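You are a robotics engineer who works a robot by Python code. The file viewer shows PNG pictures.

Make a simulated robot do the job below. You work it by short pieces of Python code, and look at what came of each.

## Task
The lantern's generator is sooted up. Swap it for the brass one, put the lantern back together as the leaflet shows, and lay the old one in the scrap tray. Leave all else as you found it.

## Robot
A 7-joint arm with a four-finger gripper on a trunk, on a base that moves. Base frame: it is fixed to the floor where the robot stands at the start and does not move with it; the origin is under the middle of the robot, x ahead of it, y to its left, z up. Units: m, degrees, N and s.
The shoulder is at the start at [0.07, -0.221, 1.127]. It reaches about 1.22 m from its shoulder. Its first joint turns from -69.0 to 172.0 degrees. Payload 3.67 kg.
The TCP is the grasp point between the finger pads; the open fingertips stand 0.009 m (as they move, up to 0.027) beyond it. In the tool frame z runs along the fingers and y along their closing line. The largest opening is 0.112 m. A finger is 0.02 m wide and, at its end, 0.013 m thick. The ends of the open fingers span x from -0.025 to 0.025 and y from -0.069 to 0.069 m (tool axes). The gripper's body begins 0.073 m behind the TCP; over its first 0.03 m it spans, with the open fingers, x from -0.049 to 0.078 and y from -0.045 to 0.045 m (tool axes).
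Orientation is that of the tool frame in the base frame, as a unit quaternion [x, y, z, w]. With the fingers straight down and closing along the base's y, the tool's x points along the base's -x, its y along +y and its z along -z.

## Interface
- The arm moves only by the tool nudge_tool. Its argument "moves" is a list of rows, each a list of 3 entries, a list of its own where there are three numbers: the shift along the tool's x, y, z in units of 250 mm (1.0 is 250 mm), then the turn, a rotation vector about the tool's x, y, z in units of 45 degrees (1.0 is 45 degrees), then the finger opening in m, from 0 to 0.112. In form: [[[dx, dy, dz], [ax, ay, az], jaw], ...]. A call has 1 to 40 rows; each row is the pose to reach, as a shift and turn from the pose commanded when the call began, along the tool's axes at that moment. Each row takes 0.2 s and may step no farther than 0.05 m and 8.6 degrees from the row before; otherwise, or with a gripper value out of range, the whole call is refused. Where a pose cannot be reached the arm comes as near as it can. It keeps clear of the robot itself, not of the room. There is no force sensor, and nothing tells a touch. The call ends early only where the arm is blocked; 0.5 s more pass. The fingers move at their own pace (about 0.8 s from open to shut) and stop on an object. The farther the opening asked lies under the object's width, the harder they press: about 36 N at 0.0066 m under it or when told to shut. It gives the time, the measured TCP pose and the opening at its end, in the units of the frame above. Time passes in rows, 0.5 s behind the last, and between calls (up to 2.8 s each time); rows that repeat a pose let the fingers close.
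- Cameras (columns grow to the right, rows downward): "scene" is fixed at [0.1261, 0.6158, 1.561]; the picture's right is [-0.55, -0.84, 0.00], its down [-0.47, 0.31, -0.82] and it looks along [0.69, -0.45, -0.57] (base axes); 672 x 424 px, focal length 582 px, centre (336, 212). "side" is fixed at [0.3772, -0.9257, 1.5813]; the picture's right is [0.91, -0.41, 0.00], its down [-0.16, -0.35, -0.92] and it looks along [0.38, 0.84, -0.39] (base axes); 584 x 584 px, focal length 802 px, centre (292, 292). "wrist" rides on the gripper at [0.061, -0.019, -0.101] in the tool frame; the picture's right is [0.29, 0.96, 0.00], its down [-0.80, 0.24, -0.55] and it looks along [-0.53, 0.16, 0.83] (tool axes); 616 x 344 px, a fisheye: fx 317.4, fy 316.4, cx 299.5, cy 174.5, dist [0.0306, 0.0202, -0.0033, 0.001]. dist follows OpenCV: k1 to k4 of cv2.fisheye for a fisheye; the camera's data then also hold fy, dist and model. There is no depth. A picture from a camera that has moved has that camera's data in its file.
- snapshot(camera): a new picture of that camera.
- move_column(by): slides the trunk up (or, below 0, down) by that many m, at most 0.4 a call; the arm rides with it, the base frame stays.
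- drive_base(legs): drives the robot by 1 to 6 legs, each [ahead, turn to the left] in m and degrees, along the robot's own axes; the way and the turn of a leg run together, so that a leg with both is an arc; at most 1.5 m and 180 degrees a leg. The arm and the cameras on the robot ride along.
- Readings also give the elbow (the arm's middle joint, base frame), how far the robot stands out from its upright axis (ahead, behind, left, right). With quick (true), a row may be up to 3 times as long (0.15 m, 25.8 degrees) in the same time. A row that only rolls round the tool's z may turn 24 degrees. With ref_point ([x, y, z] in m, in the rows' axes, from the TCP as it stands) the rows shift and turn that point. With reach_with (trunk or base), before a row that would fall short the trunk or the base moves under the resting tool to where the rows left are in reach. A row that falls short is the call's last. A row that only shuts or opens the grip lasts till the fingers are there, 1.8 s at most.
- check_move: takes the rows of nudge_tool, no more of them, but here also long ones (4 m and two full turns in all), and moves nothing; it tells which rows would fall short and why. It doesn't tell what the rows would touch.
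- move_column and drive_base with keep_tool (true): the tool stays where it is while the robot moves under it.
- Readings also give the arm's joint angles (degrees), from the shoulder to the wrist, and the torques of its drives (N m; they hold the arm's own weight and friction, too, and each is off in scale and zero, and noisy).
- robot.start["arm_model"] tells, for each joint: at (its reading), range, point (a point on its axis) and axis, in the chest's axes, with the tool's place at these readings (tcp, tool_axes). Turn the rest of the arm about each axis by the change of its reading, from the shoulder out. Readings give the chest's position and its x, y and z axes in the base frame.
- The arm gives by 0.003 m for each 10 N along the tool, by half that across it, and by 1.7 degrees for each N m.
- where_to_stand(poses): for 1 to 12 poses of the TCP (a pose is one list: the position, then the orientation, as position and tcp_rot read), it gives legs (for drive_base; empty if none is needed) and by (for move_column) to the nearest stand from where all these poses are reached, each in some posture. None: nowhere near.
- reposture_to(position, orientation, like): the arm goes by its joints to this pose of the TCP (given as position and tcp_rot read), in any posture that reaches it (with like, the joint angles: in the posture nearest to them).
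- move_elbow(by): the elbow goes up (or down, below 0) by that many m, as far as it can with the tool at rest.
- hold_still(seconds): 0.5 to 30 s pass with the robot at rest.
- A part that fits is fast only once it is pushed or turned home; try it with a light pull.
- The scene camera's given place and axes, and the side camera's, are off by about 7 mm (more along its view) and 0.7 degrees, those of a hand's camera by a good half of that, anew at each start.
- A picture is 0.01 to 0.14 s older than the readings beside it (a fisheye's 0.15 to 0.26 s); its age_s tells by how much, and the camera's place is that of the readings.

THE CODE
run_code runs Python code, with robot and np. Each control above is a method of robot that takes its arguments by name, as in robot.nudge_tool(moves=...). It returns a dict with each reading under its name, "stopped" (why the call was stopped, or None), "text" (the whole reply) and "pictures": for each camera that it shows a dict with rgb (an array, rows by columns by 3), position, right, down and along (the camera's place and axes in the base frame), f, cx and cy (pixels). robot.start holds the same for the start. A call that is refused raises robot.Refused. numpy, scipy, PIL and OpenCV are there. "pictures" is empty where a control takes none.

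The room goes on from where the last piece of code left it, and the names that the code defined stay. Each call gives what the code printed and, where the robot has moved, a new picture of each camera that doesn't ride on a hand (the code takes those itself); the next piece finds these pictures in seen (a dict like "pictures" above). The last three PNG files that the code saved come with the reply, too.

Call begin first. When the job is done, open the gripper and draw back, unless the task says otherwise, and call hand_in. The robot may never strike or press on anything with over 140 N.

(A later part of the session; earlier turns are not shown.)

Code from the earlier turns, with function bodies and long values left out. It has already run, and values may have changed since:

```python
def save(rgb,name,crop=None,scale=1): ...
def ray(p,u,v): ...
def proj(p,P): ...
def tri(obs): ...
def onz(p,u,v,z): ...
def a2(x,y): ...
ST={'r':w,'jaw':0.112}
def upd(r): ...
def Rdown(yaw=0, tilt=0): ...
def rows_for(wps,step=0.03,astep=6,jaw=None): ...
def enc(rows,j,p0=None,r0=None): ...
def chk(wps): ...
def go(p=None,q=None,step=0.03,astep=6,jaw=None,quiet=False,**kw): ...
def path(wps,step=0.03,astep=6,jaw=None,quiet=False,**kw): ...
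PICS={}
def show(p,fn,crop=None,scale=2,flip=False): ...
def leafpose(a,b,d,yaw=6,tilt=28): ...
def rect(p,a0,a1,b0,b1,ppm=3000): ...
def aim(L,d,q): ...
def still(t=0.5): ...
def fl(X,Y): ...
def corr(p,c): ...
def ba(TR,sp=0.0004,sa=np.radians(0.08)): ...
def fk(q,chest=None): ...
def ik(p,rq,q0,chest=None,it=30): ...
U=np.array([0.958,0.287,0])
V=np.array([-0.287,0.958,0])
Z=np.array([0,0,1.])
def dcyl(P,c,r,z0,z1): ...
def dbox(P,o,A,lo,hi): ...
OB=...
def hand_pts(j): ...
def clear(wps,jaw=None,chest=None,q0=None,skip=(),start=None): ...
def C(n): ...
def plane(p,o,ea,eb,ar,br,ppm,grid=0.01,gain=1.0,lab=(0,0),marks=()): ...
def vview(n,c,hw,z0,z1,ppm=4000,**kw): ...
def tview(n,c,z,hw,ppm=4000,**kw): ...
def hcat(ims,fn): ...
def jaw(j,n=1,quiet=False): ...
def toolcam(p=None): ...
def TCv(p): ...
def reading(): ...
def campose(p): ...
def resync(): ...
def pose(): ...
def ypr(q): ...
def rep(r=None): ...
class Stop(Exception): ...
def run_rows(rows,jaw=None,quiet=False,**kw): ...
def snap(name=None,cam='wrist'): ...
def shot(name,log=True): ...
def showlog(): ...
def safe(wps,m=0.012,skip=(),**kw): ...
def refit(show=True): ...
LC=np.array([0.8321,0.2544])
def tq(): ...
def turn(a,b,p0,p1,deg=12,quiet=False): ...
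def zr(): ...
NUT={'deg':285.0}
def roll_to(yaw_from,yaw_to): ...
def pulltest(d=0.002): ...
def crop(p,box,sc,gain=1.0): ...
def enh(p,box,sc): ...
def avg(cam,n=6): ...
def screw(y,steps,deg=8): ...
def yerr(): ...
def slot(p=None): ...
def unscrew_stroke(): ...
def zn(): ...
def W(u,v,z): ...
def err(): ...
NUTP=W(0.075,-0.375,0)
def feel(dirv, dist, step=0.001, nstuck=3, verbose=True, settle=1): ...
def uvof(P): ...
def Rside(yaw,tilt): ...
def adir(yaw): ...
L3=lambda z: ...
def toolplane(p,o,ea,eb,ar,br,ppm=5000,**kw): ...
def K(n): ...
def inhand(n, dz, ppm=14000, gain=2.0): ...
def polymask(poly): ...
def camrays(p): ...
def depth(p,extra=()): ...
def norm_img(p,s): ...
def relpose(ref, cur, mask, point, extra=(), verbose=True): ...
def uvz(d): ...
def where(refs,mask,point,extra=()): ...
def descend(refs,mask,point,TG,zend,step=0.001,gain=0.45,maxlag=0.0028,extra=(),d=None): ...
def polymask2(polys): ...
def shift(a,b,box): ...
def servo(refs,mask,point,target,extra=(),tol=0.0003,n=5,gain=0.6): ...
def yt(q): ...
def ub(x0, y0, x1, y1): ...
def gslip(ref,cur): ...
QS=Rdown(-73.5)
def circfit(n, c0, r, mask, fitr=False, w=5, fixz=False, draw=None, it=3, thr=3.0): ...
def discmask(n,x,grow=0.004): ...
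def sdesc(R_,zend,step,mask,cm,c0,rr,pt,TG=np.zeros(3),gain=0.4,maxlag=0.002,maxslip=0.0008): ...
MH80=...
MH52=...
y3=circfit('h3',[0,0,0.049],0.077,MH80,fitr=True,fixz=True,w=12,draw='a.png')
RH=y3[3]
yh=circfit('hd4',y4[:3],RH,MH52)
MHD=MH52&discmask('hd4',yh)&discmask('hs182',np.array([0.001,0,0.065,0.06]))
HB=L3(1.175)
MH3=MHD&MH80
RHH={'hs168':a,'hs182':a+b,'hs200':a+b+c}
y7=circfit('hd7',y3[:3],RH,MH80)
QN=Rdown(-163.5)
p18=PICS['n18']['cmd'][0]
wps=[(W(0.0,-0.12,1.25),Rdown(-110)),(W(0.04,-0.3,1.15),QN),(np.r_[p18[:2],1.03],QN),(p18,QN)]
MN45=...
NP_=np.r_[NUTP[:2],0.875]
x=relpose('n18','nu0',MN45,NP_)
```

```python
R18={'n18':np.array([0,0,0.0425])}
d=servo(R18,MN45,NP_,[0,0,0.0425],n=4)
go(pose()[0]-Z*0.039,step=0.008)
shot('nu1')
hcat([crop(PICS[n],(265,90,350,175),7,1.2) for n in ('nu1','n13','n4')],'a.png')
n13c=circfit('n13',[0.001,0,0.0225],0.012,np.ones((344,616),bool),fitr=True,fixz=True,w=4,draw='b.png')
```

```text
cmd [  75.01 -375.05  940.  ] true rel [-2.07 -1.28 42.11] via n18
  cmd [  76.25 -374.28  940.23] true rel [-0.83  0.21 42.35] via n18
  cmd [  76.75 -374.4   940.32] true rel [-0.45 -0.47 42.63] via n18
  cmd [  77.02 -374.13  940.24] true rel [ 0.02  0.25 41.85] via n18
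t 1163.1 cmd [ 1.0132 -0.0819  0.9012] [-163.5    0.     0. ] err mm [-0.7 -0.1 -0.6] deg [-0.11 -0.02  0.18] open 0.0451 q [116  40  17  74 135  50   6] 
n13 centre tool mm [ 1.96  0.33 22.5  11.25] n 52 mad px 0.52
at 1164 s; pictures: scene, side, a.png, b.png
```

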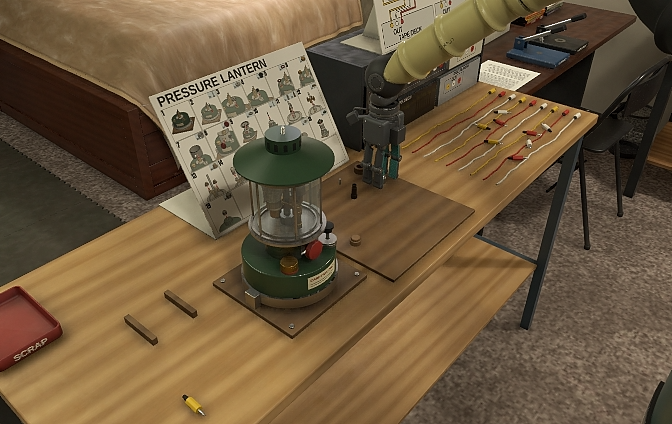

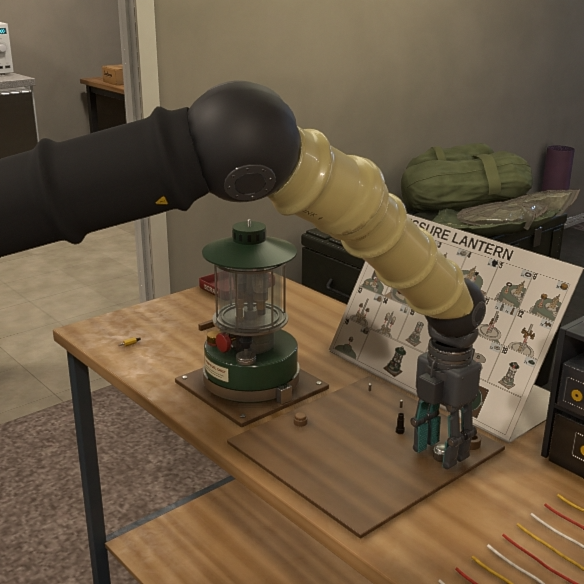

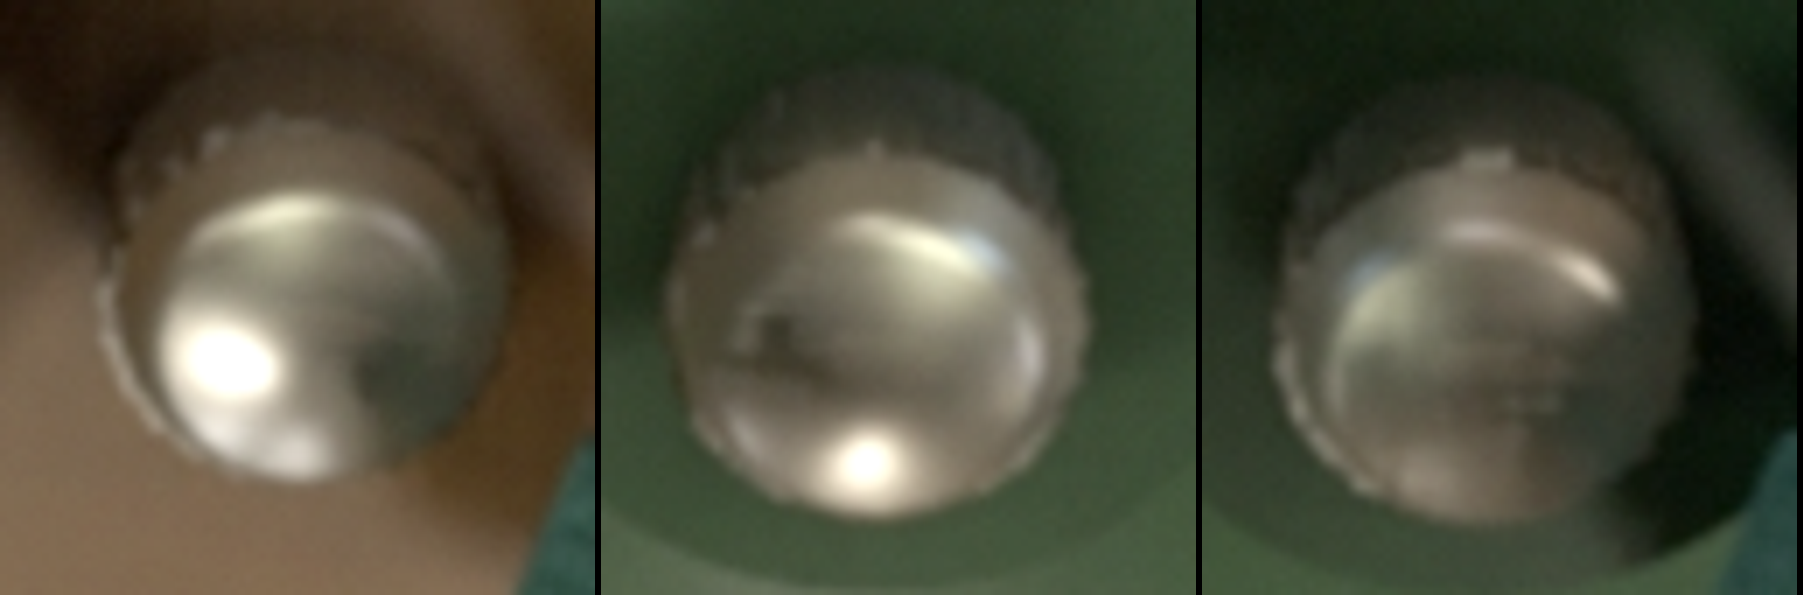

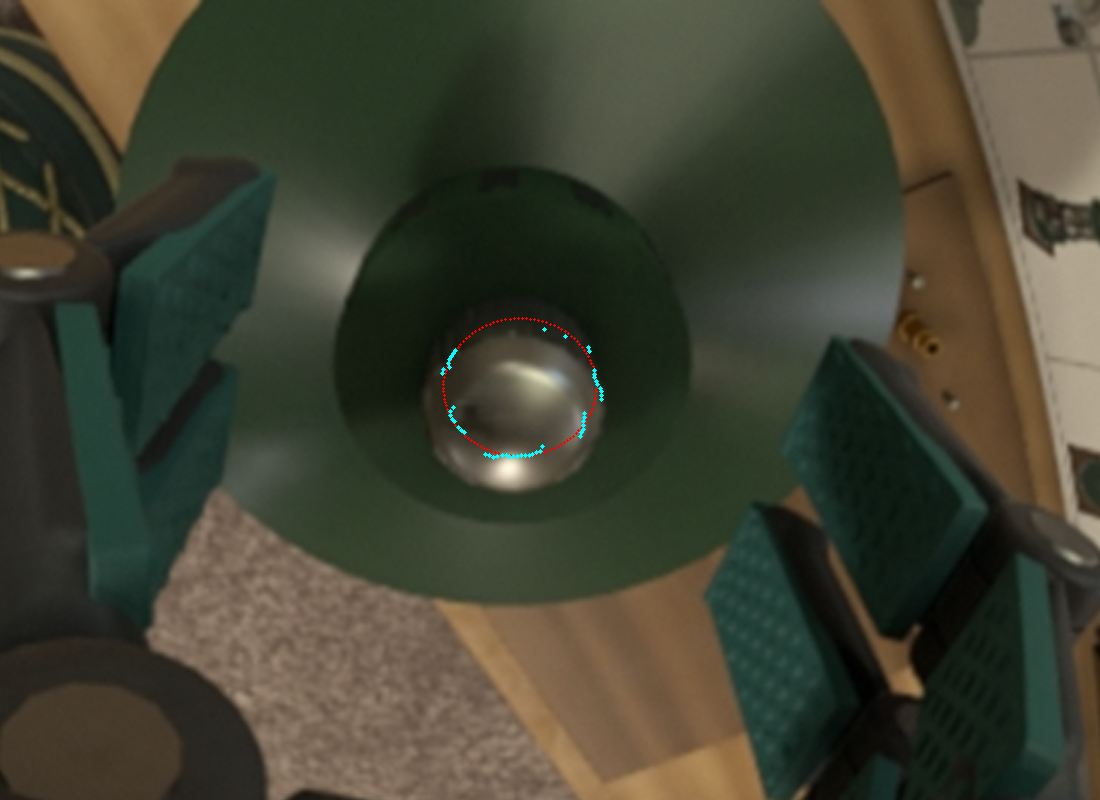

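```python
go(pose()[0]+QN.apply([0.0004,0.0011,0.0035]),step=0.003)
jaw(0.030,2)
shot('nu2')
jaw(0.0,3)
go(pose()[0]+Z*0.0225,step=0.005)
shot('nu3')
print(shift('n17','nu3',(283,96,335,166)))
hcat([crop(PICS[n],(265,90,350,175),7,1.3) for n in ('nu2','nu3','n17')],'a.png')
```

```text
t 1164.4 cmd [ 1.0139 -0.0828  0.8977] [-163.5    0.     0. ] err mm [-0.5  0.   0.2] deg [-0.11 -0.02  0.18] open 0.0451 q [116  40  18  73 135  50   6] 
t 1165.2 cmd [ 1.0139 -0.0828  0.8977] [-163.5    0.     0. ] err mm [-0.4 -0.4 -0.1] deg [-0.11 -0.02  0.18] open 0.0305 q [116  40  18  73 135  50   6] 
t 1166.7 cmd [ 1.0139 -0.0828  0.8977] [-163.5    0.     0. ] err mm [-0.6 -0.5 -0.2] deg [-0.11 -0.02  0.18] open 0.021 q [116  40  18  73 135  50   6] 
t 1168.2 cmd [ 1.0139 -0.0828  0.9202] [-163.5    0.     0. ] err mm [-1.6  0.1  2.2] deg [ 0.    0.   -0.06] open 0.021 q [118  41  17  74 134  51   6] 
(-0.06, 1.04, 0.9)
at 1169 s; pictures: scene, side, a.png
```

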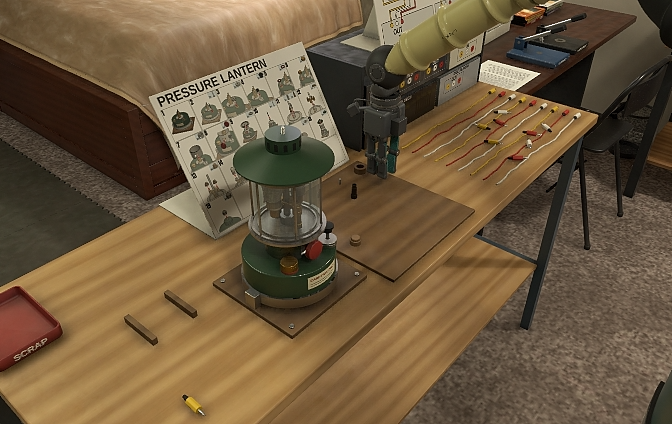

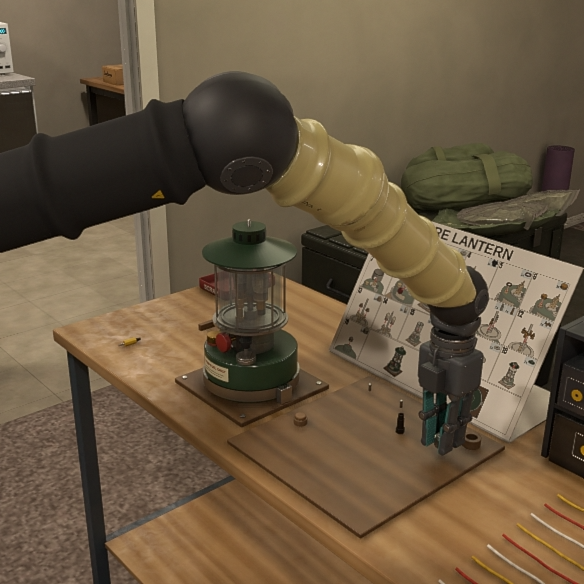

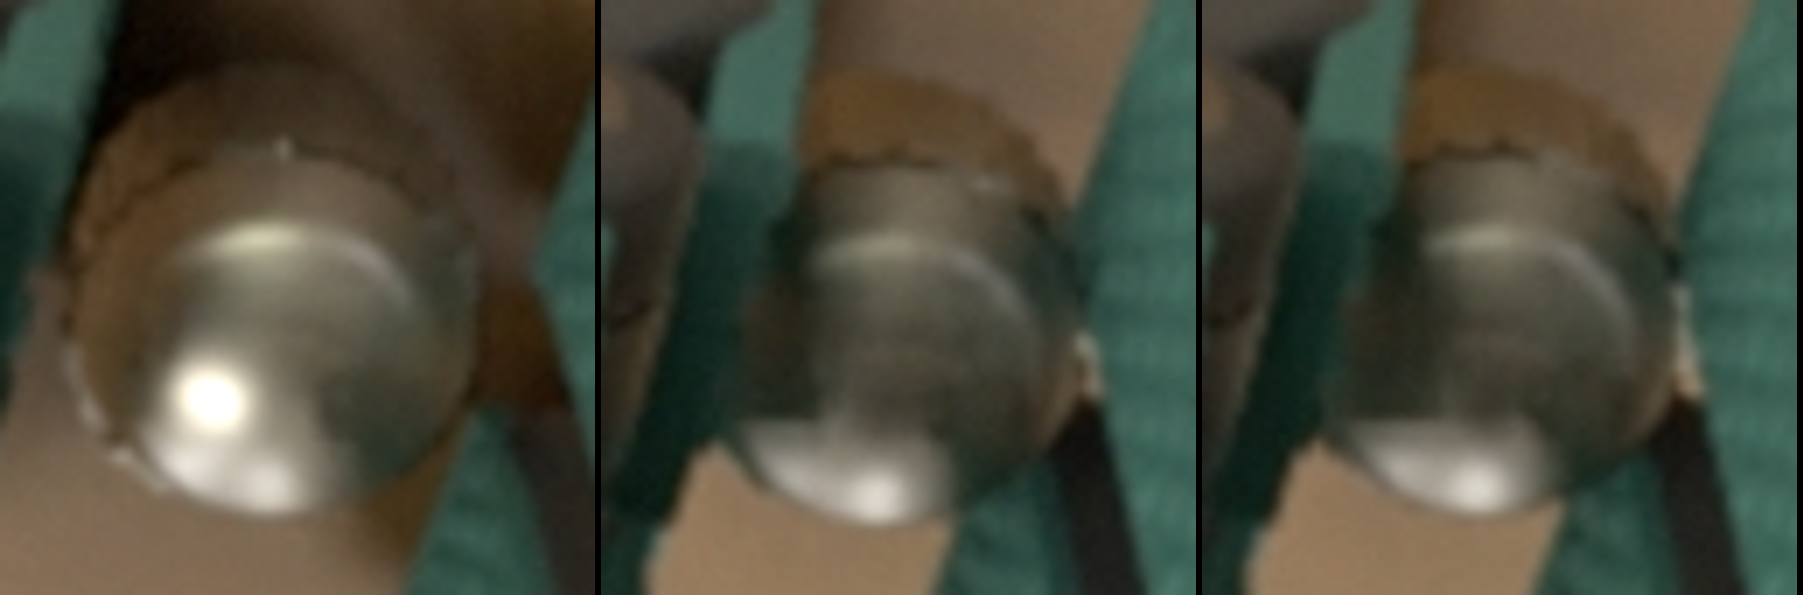

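```python
MN=polymask2([[(30,688),(150,520),(210,430),(300,400),(420,190),(520,120),(615,125),(600,190),(680,190),(680,160),(770,170),(800,260),(870,290),(955,540),(1060,545),(1130,688)]])
MN|=polymask2([[(0,0),(1232,0),(1232,340),(625,340),(625,688),(1232,688),(0,688),(545,688),(560,340),(0,340)],[(0,340),(545,340),(545,688),(0,688)],[(625,340),(1232,340),(1232,688),(625,688)],[(0,515),(1232,515),(1232,688),(0,688)]])
for n in ['n4','n5','n6','n10','n11','n13','n14','n15','n16']:
    z=PICS[n]['cmd'][0][2]
    c=circfit(n,[0.002,0,0.049+z-1.168],RH,MN&(MN45 if n=='n4' else MH80 if n=='n13' else MN),w=6,draw='a.png' if n=='n14' else None)
wps=[(np.r_[pose()[0][:2],1.10],QN),(W(0.03,-0.2,1.25),Rdown(-120)),(L3(1.25)+U*0.001-V*0.002,Rdown(-73.5))]
safe(wps,m=0.012)
roll_to(-73.5,30)
go(np.r_[pose()[0][:2],1.215],step=0.01)
shot('nu4');c=circfit('nu4',[0.002,0,0.049+1.215-1.168],RH,MN,w=8,draw='b.png')
```

```text
n4 centre tool mm [-0.22  0.22 75.32 80.61] n 29 mad px 0.09
n5 centre tool mm [-0.37  0.12 75.11 80.61] n 37 mad px 0.1
n6 centre tool mm [-0.53  0.09 75.33 80.61] n 40 mad px 0.04
n10 centre tool mm [ 0.19  0.   75.91 80.61] n 39 mad px 0.19
n11 centre tool mm [ 0.17 -0.04 75.97 80.61] n 40 mad px 0.06
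n13 centre tool mm [-0.05 -0.37 74.78 80.61] n 23 mad px 0.09
n14 centre tool mm [-0.35  0.04 76.88 80.61] n 38 mad px 0.09
n15 centre tool mm [-0.31  0.46 81.15 80.61] n 40 mad px 0.06
n16 centre tool mm [ -0.98   1.21 134.78  80.61] n 37 mad px 0.04
clear {'hand:top': 0.044, 'hand:table': 0.05} ikerr 0.0 q [138.  30.  42.  94. 131.  73. -47.] elbow [ 0.57 -0.14  1.59]
t 1174.0 cmd [0.8336 0.2528 1.25  ] [-73.5   0.    0. ] err mm [-3.2  0.8 -0.7] deg [-0.39 -0.14 -0.24] open 0.021 q [138  30  42  94 131  73 -46] 
t 1177.7 cmd [0.8336 0.2528 1.215 ] [30.  0.  0.] err mm [-1.2  0.  -2.1] deg [-0.05 -0.25 -0.09] open 0.021 q [ 126   37   57   96  117   80 -142] 
nu4 centre tool mm [-0.92  2.25 96.   80.61] n 41 mad px 0.12
at 1178 s; pictures: scene, side, a.png, b.png
```

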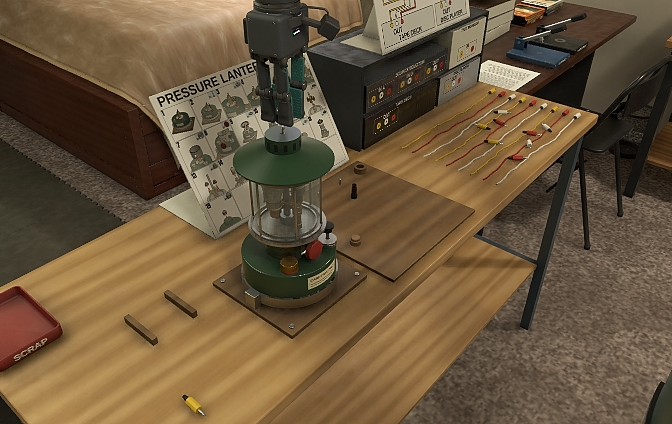

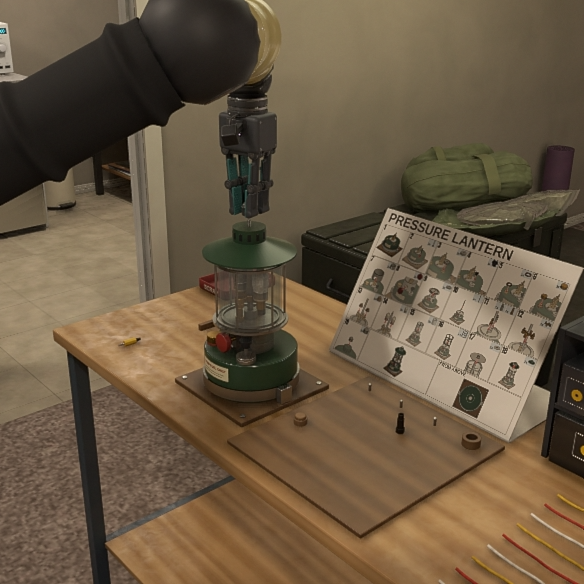

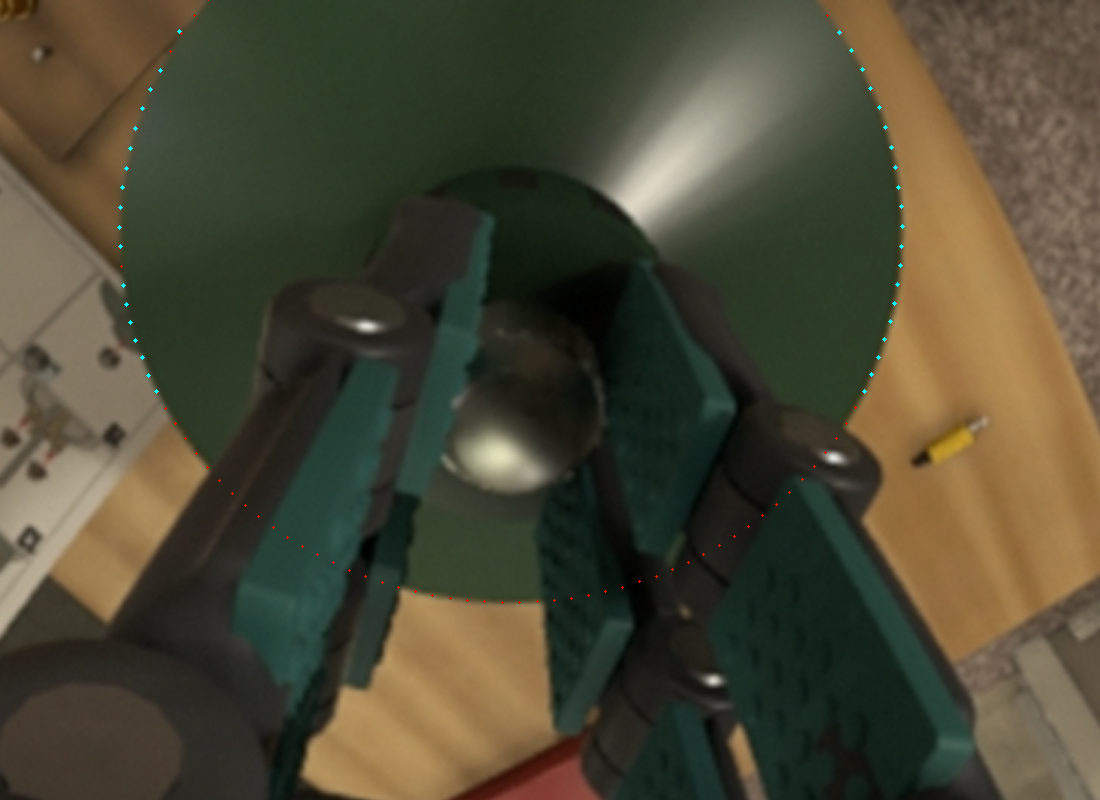

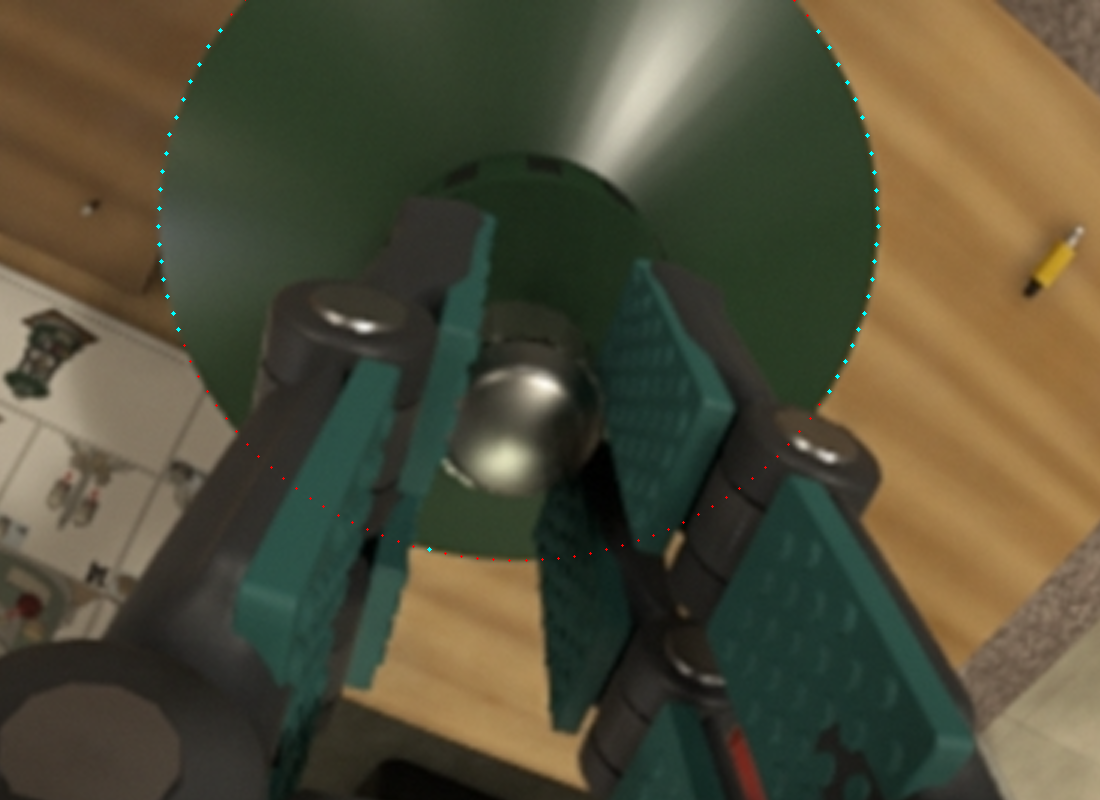

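```python
MN[172:212,277:311]=True
import io,contextlib
def brim(n='tmp',z=None,take=True,mask=None):
    if take: shot(n,False)
    z=0.049+PICS[n]['cmd'][0][2]-1.168 if z is None else z
    with contextlib.redirect_stdout(io.StringIO()): c=circfit(n,[0,0,z],RH,MN if mask is None else mask,w=7)
    return c[:3]
for n in ['n5','n6','n10','n11','n14','n15']: print(n,np.round(brim(n,take=False)*1e3,2))
TB=np.array([-0.0003,0.00005,0])
def tgt(): 
    o=pose()[1].inv().apply(U*0.0002+V*0.0001);o[2]=0;return TB+o
def bservo(z,n=5,gain=0.6):
    for k in range(n):
        c=brim();e=c-tgt();e[2]-=z
        print('cmd',uvz(pose()[0]-L3(0)),'brim',np.round(c*1e3,2))
        if np.hypot(e[0],e[1])<0.00025 and abs(e[2])<0.001: break
        go(pose()[0]+gain*pose()[1].apply(e),quiet=True)
    return c
c=bservo(0.0905)
def bdesc(zend,step=0.001,gain=0.35,maxlag=0.0018):
    c=brim();off=pose()[0][2]-c[2]
    while c[2]>zend:
        e=c-tgt();e[2]=0
        go(pose()[0]+gain*pose()[1].apply(e)-Z*step,quiet=True);c=brim();lag=c[2]-(pose()[0][2]-off)
        print('cmd',uvz(pose()[0]-L3(0)),'brim',np.round(c*1e3,2),'lag',round(lag*1e3,1),'nut',shift('nu4','tmp',(286,128,332,166)))
        if lag>maxlag: print('BLOCKED');break
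    return c,off
c,boff=bdesc(0.076)
```

```text
n5 [-0.25  0.07 75.27]
n6 [-0.54  0.1  75.3 ]
n10 [ 0.29 -0.03 76.01]
n11 [ 0.23 -0.07 76.01]
n14 [-0.34  0.04 76.87]
n15 [-0.29  0.46 81.14]
cmd [   1.   -2. 1215.] brim [-0.92  2.14 96.11]
cmd [   0.95   -0.75 1211.63] brim [-1.09  0.81 93.25]
cmd [   1.19   -0.26 1209.98] brim [-1.32  0.76 91.16]
cmd [   1.57    0.23 1209.59] brim [-0.3   0.82 90.69]
cmd [   1.34    0.62 1209.47] brim [-0.24  0.9  90.7 ]
cmd [   1.02    1.2  1208.36] brim [-1.06 -0.35 89.76] lag -0.4 nut (-0.03, 0.01, 1.0)
cmd [   1.25    1.09 1207.36] brim [-0.12 -0.55 88.63] lag -0.6 nut (-0.02, 0.06, 1.0)
cmd [   1.16    0.84 1206.36] brim [-0.21 -0.55 88.07] lag -0.1 nut (-0.05, 0.05, 1.0)
cmd [   1.11    0.6  1205.36] brim [-0.25 -0.3  86.77] lag -0.4 nut (-0.03, 0.09, 1.0)
cmd [   1.05    0.44 1204.36] brim [-0.44 -0.59 86.43] lag 0.2 nut (-0.01, 0.08, 0.99)
cmd [   1.08    0.19 1203.36] brim [-0.29 -0.07 84.81] lag -0.4 nut (-0.01, 0.12, 0.99)
cmd [   1.02    0.11 1202.36] brim [-0.75  0.24 83.93] lag -0.3 nut (-0.02, 0.09, 0.98)
cmd [   1.08    0.18 1201.36] brim [-0.74  0.65 82.27] lag -0.9 nut (-0.02, -0.03, 0.98)
cmd [   1.11    0.38 1200.36] brim [-0.84  0.4  81.7 ] lag -0.5 nut (-0.0, -0.02, 0.98)
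cmd [   1.2     0.51 1199.36] brim [-0.27  0.1  80.03] lag -1.2 nut (-0.04, -0.04, 0.98)
cmd [   1.12    0.49 1198.36] brim [-0.32  0.1  79.69] lag -0.5 nut (-0.01, 0.01, 0.98)
cmd [   1.05    0.47 1197.36] brim [-0.26  0.38 78.73] lag -0.5 nut (-0.12, -0.0, 0.93)
cmd [   0.94    0.55 1196.36] brim [-0.27  0.37 78.7 ] lag 0.5 nut (-0.1, 0.02, 0.92)
cmd [   0.83    0.62 1195.36] brim [-0.3   0.42 78.71] lag 1.5 nut (-0.15, -0.08, 0.94)
cmd [   0.73    0.71 1194.36] brim [-0.33  0.47 78.73] lag 2.5 nut (-0.18, 0.01, 0.9)
BLOCKED
at 1199 s; pictures: scene, side
```

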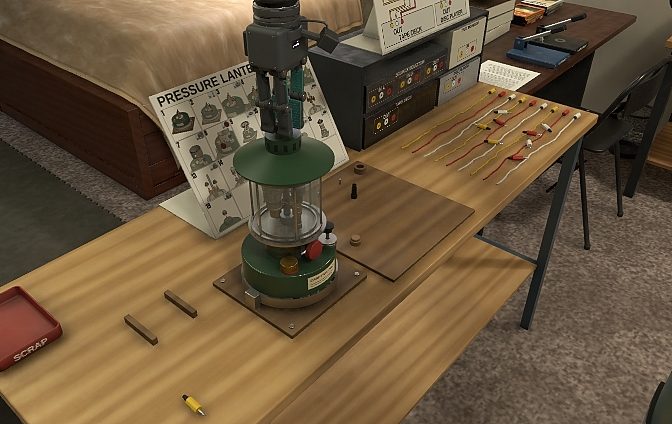

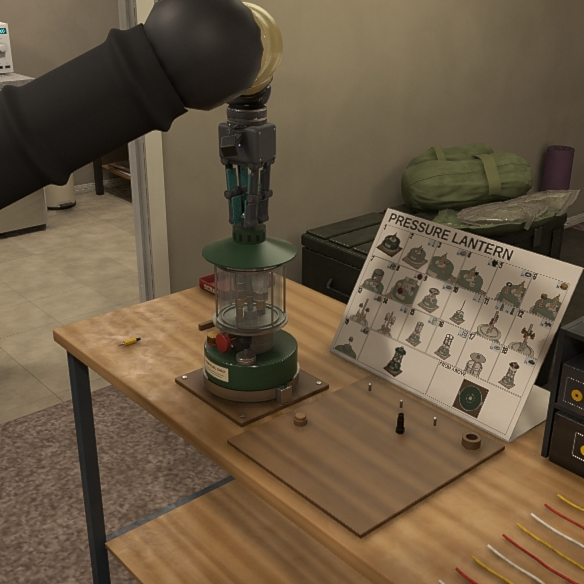

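```python
NC=(L3(0)+U*0.0009+V*0.0003)[:2]
NUT={'deg':0}
def screw(y,steps,deg=8,lim=0.55):
    for d in steps:
        z0=pose()[0][2];NUT['deg']+=d
        turn(y,y+d,pose()[0],(*NC,z0+d/360*0.001),deg=deg,quiet=True);y+=d
        c=brim();ye=yerr()
        print(NUT['deg'],'yaw',y,'brim',np.round(c*1e3,2),'cmd',round(pose()[0][2],4),'yerr',ye,'tq7',tq()[6],'open',ST['r']['opening'],'q7',ST['r']['joint angles'][6])
        if abs(tq()[6])>0.3 or abs(ye)>lim+0.3: print('TORQUE');break
    return y
go(pose()[0]+Z*0.001,quiet=True)
print(yerr(),tq())
yw=screw(30,[-20,-20,-40,-40,-40,-40,-40,-40])
print(yw)
```

```text
-0.208 [ 32.91 -10.37  10.57  -7.79   0.82  -0.62  -0.02]
-20 yaw 10 brim [-0.26  0.5  78.62] cmd 1.1953 yerr 0.12 tq7 0.14 open 0.021 q7 -122.9
-40 yaw -10 brim [-0.06  0.62 78.62] cmd 1.1952 yerr 0.142 tq7 0.15 open 0.021 q7 -104.0
-80 yaw -50 brim [ 0.12  0.64 78.39] cmd 1.1951 yerr -0.019 tq7 0.03 open 0.021 q7 -66.4
-120 yaw -90 brim [ 0.41  0.43 78.45] cmd 1.195 yerr -0.216 tq7 -0.05 open 0.021 q7 -29.9
-160 yaw -130 brim [ 0.19  0.16 78.16] cmd 1.1949 yerr -0.149 tq7 0.16 open 0.021 q7 5.2
-200 yaw -170 brim [-0.14 -0.1  78.2 ] cmd 1.1948 yerr -0.08 tq7 0.08 open 0.021 q7 40.3
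-240 yaw -210 brim [-0.33 -0.21 77.97] cmd 1.1947 yerr -0.121 tq7 -0.03 open 0.021 q7 80.7
-280 yaw -250 brim [-0.72 -0.05 77.66] cmd 1.1946 yerr -0.293 tq7 -0.06 open 0.021 q7 121.1
-250
at 1213 s; pictures: scene, side
```

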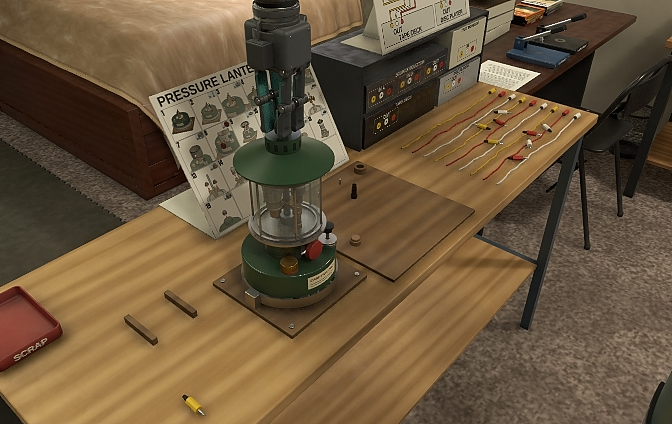

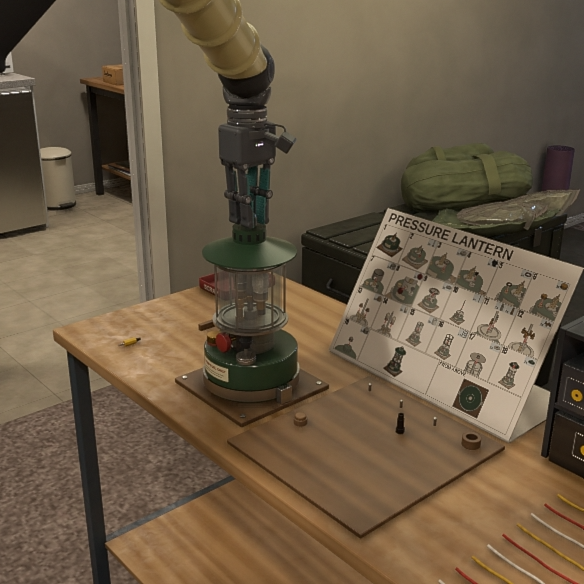

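```python
p=pose()[0].copy()
go(p+Z*0.004,quiet=True);print('pull',np.round(brim()*1e3,2),'free would be',round((pose()[0][2]-boff)*1e3,1))
go(p+Z*0.0015,quiet=True);print(np.round(brim()*1e3,2))
rep()
```

```text
pull [-0.74 -0.08 77.72] free would be 80.4
[-0.74 -0.06 77.7 ]
t 1214.9 cmd [0.8329 0.2549 1.1961] [110.   0.   0.] err mm [-1.2  0.1  1.1] deg [-0.2  -0.28 -0.05] open 0.021 q [142  20  26  96 144  59 121]
at 1215 s; pictures: scene, side
```

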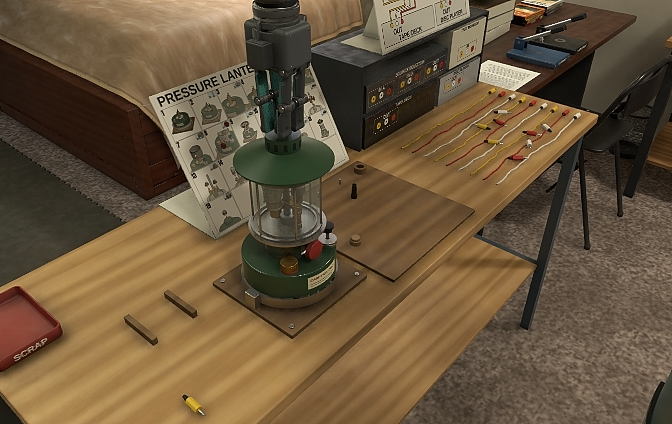

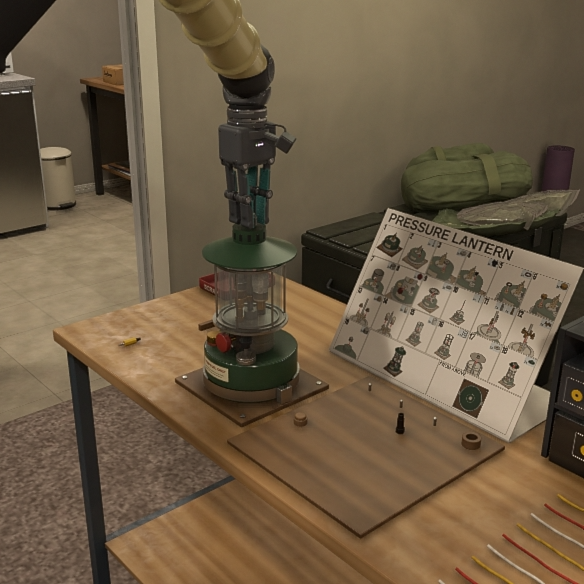

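```python
def regrip(y,y0=30):
    jaw(0.045,2,quiet=True);roll_to(y,y0)
    c=brim(mask=MN&MN45)
    zt_=0.0787+NUT['deg']/360*0.001
    e=c-tgt();e[2]-=zt_
    print('regrip at brim',np.round(c*1e3,2),'want z',round(zt_*1e3,1))
    if np.abs(e).max()>0.0007: go(pose()[0]+0.6*pose()[1].apply(e),quiet=True)
    jaw(0.027,2,quiet=True);jaw(0.0,2,quiet=True)
    shot('tmpn',False);print('  gripped',np.round(brim('tmpn',take=False)*1e3,2),ST['r']['opening'],'nut',shift('nu4','tmpn',(286,128,332,166)))
    return y0
for k in range(3):
    yw=regrip(yw)
    yw=screw(yw,[-70]*4)
    if yw!=-250: break
```

```text
regrip at brim [-1.1   0.06 77.4 ] want z 77.9
  gripped [-1.45  0.39 77.31] 0.0217 nut (-0.26, 1.03, 0.88)
-350 yaw -40 brim [-0.66  0.42 77.14] cmd 1.1959 yerr 0.134 tq7 -0.23 open 0.0217 q7 -71.3
-420 yaw -110 brim [-0.08  0.12 76.91] cmd 1.1957 yerr 0.054 tq7 -0.2 open 0.0217 q7 -3.9
-490 yaw -180 brim [-0.44 -0.21 76.75] cmd 1.1955 yerr -0.229 tq7 0.14 open 0.0217 q7 61.3
-560 yaw -250 brim [-0.72 -0.11 76.55] cmd 1.1953 yerr -0.408 tq7 0.17 open 0.0217 q7 122.7
regrip at brim [-0.62  0.15 76.14] want z 77.1
  gripped [-0.25  0.12 76.86] 0.0221 nut (-0.0, 0.42, 0.93)
-630 yaw -40 brim [-0.24  0.43 76.51] cmd 1.1957 yerr 0.178 tq7 -0.09 open 0.0221 q7 -71.2
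-700 yaw -110 brim [ 0.02  0.11 76.32] cmd 1.1955 yerr -0.046 tq7 -0.16 open 0.0221 q7 -3.7
-770 yaw -180 brim [-0.25 -0.18 76.11] cmd 1.1953 yerr -0.103 tq7 0.11 open 0.0221 q7 61.4
-840 yaw -250 brim [-0.49 -0.12 75.83] cmd 1.1951 yerr 0.072 tq7 -0.17 open 0.0221 q7 122.7
regrip at brim [-0.39 -0.22 76.35] want z 76.4
  gripped [-0.32  0.26 76.37] 0.0224 nut (0.45, 0.41, 0.82)
-910 yaw -40 brim [ 0.04  0.47 76.02] cmd 1.1949 yerr -0.0 tq7 -0.15 open 0.0224 q7 -70.8
-980 yaw -110 brim [ 0.3   0.23 75.77] cmd 1.1947 yerr -0.189 tq7 -0.17 open 0.0224 q7 -3.6
-1050 yaw -180 brim [-0.06 -0.11 75.63] cmd 1.1945 yerr -0.038 tq7 0.04 open 0.0224 q7 61.5
-1120 yaw -250 brim [-0.47 -0.07 75.3 ] cmd 1.1943 yerr -0.094 tq7 -0.02 open 0.0224 q7 122.9
at 1270 s; pictures: scene, side
```

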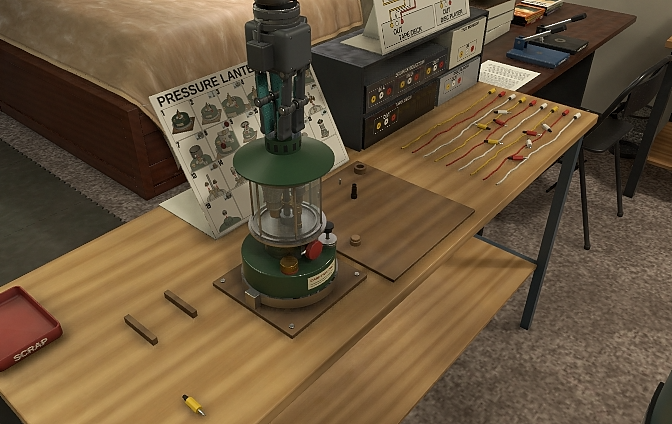

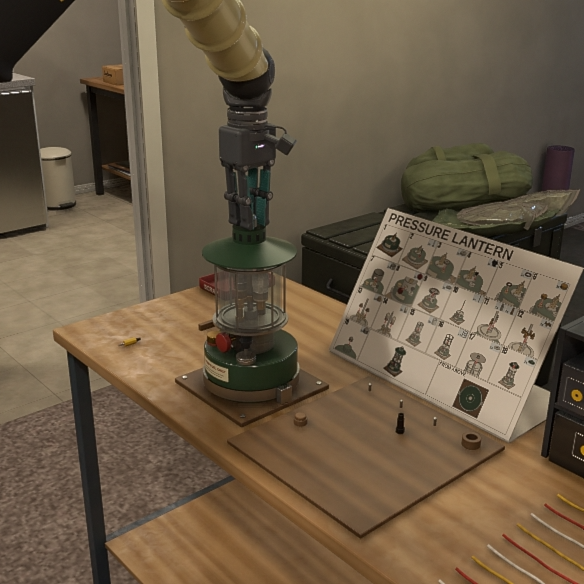

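```python
yw=regrip(yw)
yw=screw(yw,[-30]*4+[-20]*8,lim=0.25)
print(yw)
```

```text
regrip at brim [-1.26 -0.47 76.21] want z 75.6
  gripped [-0.3   0.61 75.45] 0.022 nut (-0.17, 0.4, 0.9)
-1150 yaw 0 brim [-0.13  0.73 75.4 ] cmd 1.1939 yerr 0.174 tq7 -0.19 open 0.022 q7 -109.6
-1180 yaw -30 brim [ 0.04  0.82 75.18] cmd 1.1938 yerr 0.074 tq7 -0.15 open 0.022 q7 -80.5
-1210 yaw -60 brim [ 0.1   0.35 75.12] cmd 1.1937 yerr -0.109 tq7 -0.04 open 0.022 q7 -51.1
-1240 yaw -90 brim [ 0.29  0.23 74.95] cmd 1.1936 yerr 0.059 tq7 -0.12 open 0.022 q7 -22.6
-1260 yaw -110 brim [ 0.27  0.14 74.91] cmd 1.1936 yerr 0.001 tq7 0.05 open 0.022 q7 -3.4
-1280 yaw -130 brim [ 0.27  0.07 74.94] cmd 1.1935 yerr -0.13 tq7 -0.09 open 0.022 q7 15.4
-1300 yaw -150 brim [ 0.02 -0.08 74.82] cmd 1.1935 yerr -0.15 tq7 0.07 open 0.022 q7 34.2
-1320 yaw -170 brim [ 0.12 -0.21 74.88] cmd 1.1934 yerr -0.093 tq7 0.08 open 0.022 q7 52.9
-1340 yaw -190 brim [-0.05 -0.22 74.71] cmd 1.1934 yerr 0.18 tq7 0.12 open 0.022 q7 70.8
-1360 yaw -210 brim [-0.39 -0.4  74.61] cmd 1.1933 yerr -0.012 tq7 0.12 open 0.0215 q7 89.2
-1380 yaw -230 brim [-0.43 -0.34 74.47] cmd 1.1933 yerr 0.042 tq7 0.06 open 0.0215 q7 106.7
-1400 yaw -250 brim [-0.68 -0.28 74.45] cmd 1.1932 yerr 0.099 tq7 0.02 open 0.0215 q7 123.7
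-250
at 1295 s; pictures: scene, side
```

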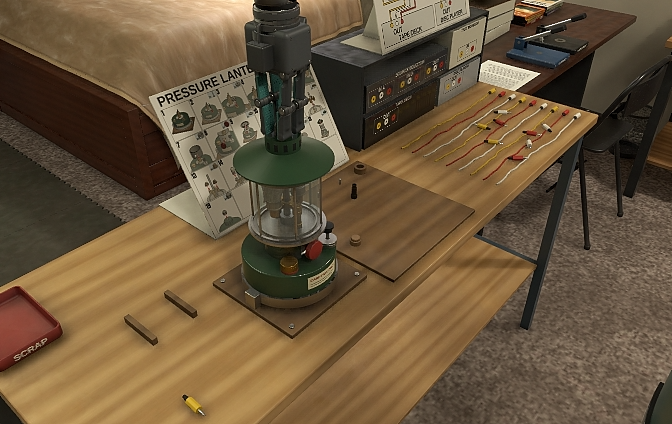

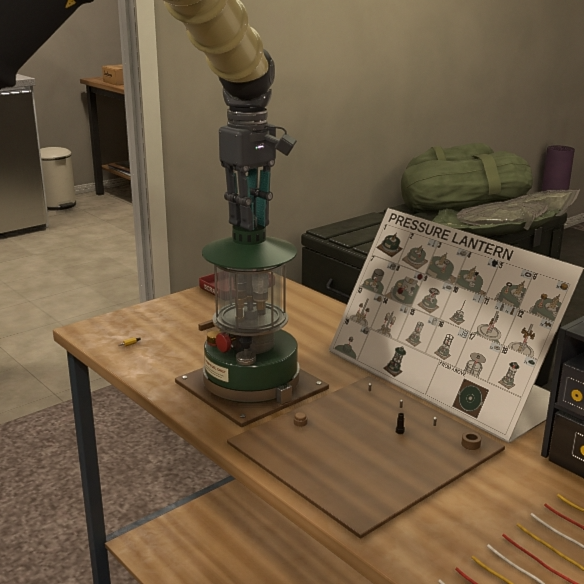

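```python
yw=regrip(yw)
shot('nt0')
yw=screw(yw,[-8]*20,lim=0.3)
print(yw)
```

```text
regrip at brim [-1.04 -0.42 74.12] want z 74.8
  gripped [-1.14  0.33 74.72] 0.0218 nut (-0.57, 0.94, 0.92)
-1408 yaw 22 brim [-1.02  0.39 74.69] cmd 1.1932 yerr -0.222 tq7 0.02 open 0.0218 q7 -130.8
-1416 yaw 14 brim [-1.    0.43 74.72] cmd 1.1932 yerr -0.138 tq7 0.01 open 0.0218 q7 -123.1
-1424 yaw 6 brim [-0.88  0.44 74.71] cmd 1.1931 yerr -0.121 tq7 -0.04 open 0.0218 q7 -115.3
-1432 yaw -2 brim [-0.76  0.43 74.72] cmd 1.1931 yerr 0.075 tq7 -0.04 open 0.0218 q7 -107.6
-1440 yaw -10 brim [-0.64  0.49 74.77] cmd 1.1931 yerr -0.018 tq7 0.13 open 0.0218 q7 -99.9
-1448 yaw -18 brim [-0.53  0.51 74.71] cmd 1.1931 yerr 0.108 tq7 0.16 open 0.0218 q7 -92.1
-1456 yaw -26 brim [-0.34  0.48 74.73] cmd 1.193 yerr 0.053 tq7 0.32 open 0.0215 q7 -84.2
TORQUE
-26
at 1310 s; pictures: scene, side
```

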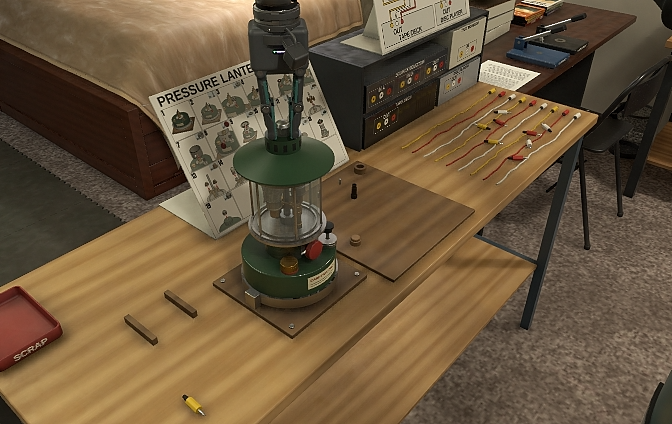

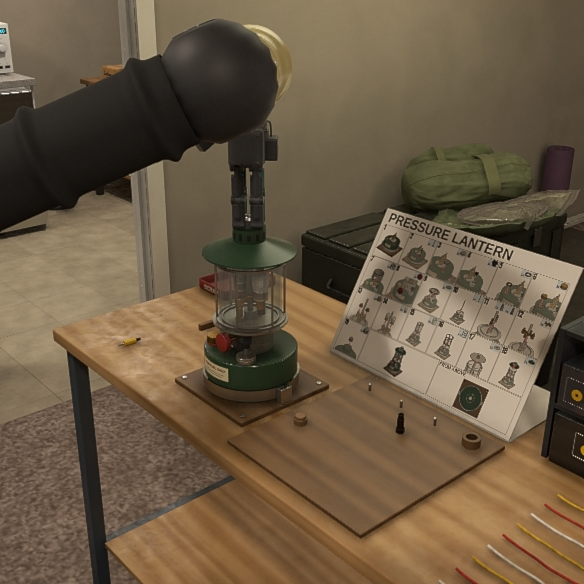

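```python
def tq7avg(n=4):
    v=[]
    for i in range(n):
        upd(robot.hold_still(seconds=0.5));v.append(tq()[6])
    return np.round(v,2)
def fine(y,d,n,tlim=0.4,ylim=0.75):
    for i in range(n):
        z0=pose()[0][2];NUT['deg']+=d
        turn(y,y+d,pose()[0],(*NC,z0+d/360*0.001),deg=8,quiet=True);y+=d
        t=tq7avg(3);ye=yerr();c=brim();s=slot(PICS['tmp'])
        print(NUT['deg'],'yaw',y,'z',round(c[2]*1e3,2),'yerr',ye,'tq7',t,'hood',round((y-s)%30,1),round((y+s)%30,1),'open',ST['r']['opening'])
        if t.mean()>tlim or ye>ylim: break
    return y
s=slot(PICS['nt0']);print((30-s)%30,(30+s)%30)
print(tq7avg())
yw=fine(yw,-4,10)
```

```text
8.100000000000001 21.9
[ 0.16 -0.07  0.05  0.04]
-1460 yaw -30 z 74.72 yerr -0.155 tq7 [0.29 0.1  0.  ] hood 6.7 23.3 open 0.0215
-1464 yaw -34 z 74.71 yerr 0.182 tq7 [0.19 0.06 0.07] hood 5.6 16.4 open 0.0215
-1468 yaw -38 z 74.55 yerr 0.257 tq7 [0.18 0.1  0.14] hood 5.2 8.8 open 0.0215
-1472 yaw -42 z 74.59 yerr 0.094 tq7 [0.13 0.13 0.29] hood 5.1 0.9 open 0.0215
-1476 yaw -46 z 74.53 yerr 0.015 tq7 [ 0.17 -0.08  0.16] hood 5.2 22.8 open 0.0215
-1480 yaw -50 z 74.63 yerr -0.14 tq7 [0.34 0.2  0.16] hood 5.2 14.8 open 0.0215
-1484 yaw -54 z 74.59 yerr 0.015 tq7 [0.29 0.31 0.14] hood 4.3 7.7 open 0.0215
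-1488 yaw -58 z 74.62 yerr 0.022 tq7 [0.25 0.23 0.1 ] hood 3.3 0.7 open 0.0215
-1492 yaw -62 z 74.57 yerr 0.214 tq7 [0.06 0.17 0.12] hood 2.3 23.7 open 0.0215
-1496 yaw -66 z 74.63 yerr 0.167 tq7 [0.23 0.06 0.13] hood 1.5 16.5 open 0.0213
at 1338 s; pictures: scene, side
```

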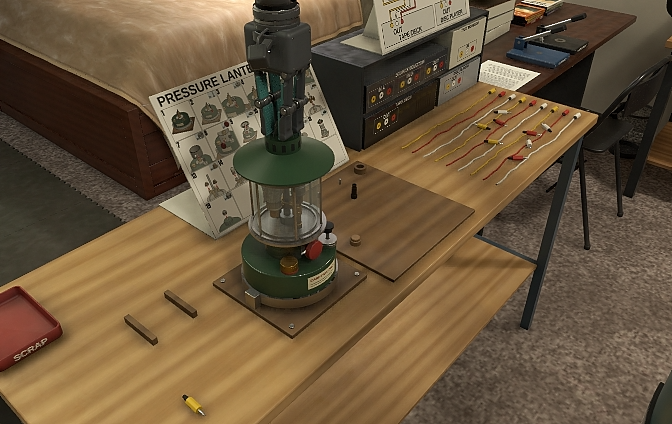

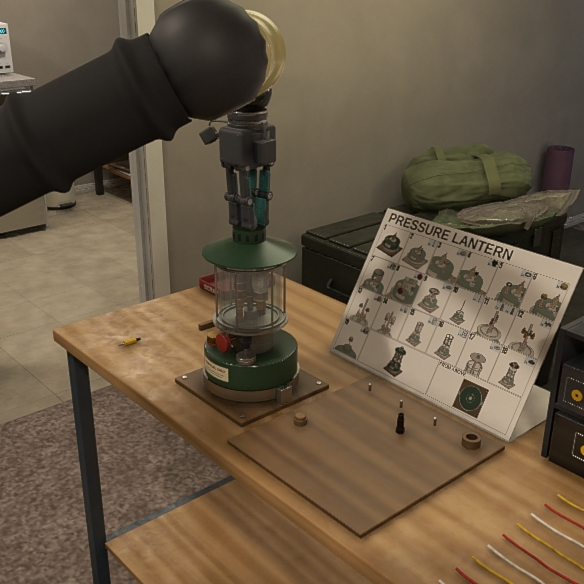

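```python
yw=fine(yw,-5,12,tlim=0.4,ylim=0.7)
```

```text
-1501 yaw -71 z 74.62 yerr 0.036 tq7 [0.08 0.24 0.13] hood 1.1 6.9 open 0.0213
-1506 yaw -76 z 74.59 yerr 0.104 tq7 [0.22 0.13 0.09] hood 0.7 27.3 open 0.0219
-1511 yaw -81 z 74.65 yerr -0.031 tq7 [0.   0.21 0.12] hood 0.5 17.5 open 0.0213
-1516 yaw -86 z 74.57 yerr 0.279 tq7 [0.28 0.28 0.12] hood 29.8 8.2 open 0.0213
-1521 yaw -91 z 74.69 yerr 0.11 tq7 [0.13 0.32 0.01] hood 29.0 29.0 open 0.0213
-1526 yaw -96 z 74.68 yerr -0.008 tq7 [0.2  0.23 0.15] hood 27.6 20.4 open 0.0213
-1531 yaw -101 z 74.55 yerr 0.264 tq7 [0.18 0.1  0.29] hood 25.3 12.7 open 0.0218
-1536 yaw -106 z 74.44 yerr 0.235 tq7 [0.3  0.24 0.28] hood 22.0 6.0 open 0.0218
-1541 yaw -111 z 74.5 yerr 0.157 tq7 [0.05 0.16 0.2 ] hood 19.9 28.1 open 0.0218
-1546 yaw -116 z 74.56 yerr 0.017 tq7 [0.17 0.14 0.13] hood 16.8 21.2 open 0.0218
-1551 yaw -121 z 74.57 yerr -0.079 tq7 [0.25 0.1  0.12] hood 16.2 11.8 open 0.0218
-1556 yaw -126 z 74.58 yerr 0.015 tq7 [0.25 0.22 0.1 ] hood 12.4 5.6 open 0.0218
at 1369 s; pictures: scene, side
```

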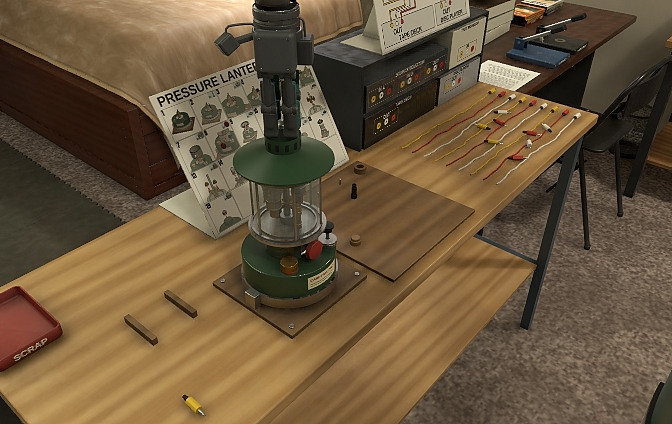

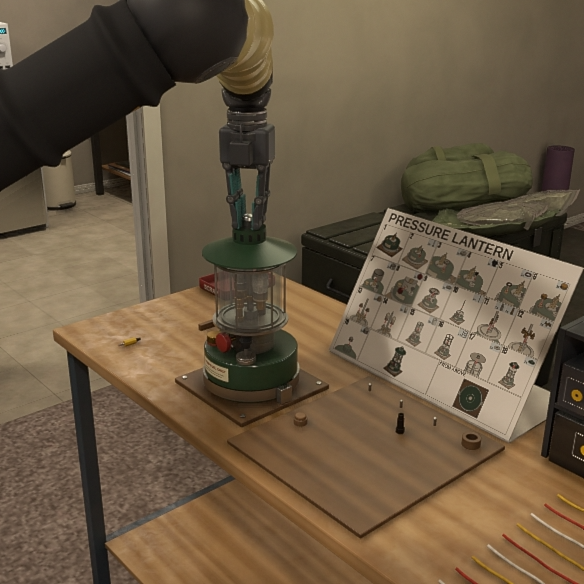

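```python
def avgshot(n,k=4):
    shot(n,False);ims=[PICS[n]['rgb'].astype(float)]
    for i in range(k-1): ims.append(robot.snapshot(camera='wrist')['pictures']['wrist']['rgb'].astype(float))
    PICS[n]['rgb']=np.mean(ims,0).round().astype(np.uint8)
avgshot('nt1')
yw=fine(yw,-3,1);avgshot('nt2')
yw=fine(yw,-3,1);avgshot('nt3')
hcat([crop(PICS[n],(265,50,350,175),7,1.6) for n in ('nt1','nt2','nt3')],'a.png')
```

```text
-1559 yaw -129 z 74.55 yerr 0.079 tq7 [0.3  0.28 0.13] hood 11.7 0.3 open 0.0218
-1562 yaw -132 z 74.7 yerr 0.242 tq7 [0.14 0.2  0.06] hood 9.4 26.6 open 0.0218
at 1376 s; pictures: scene, side, a.png
```

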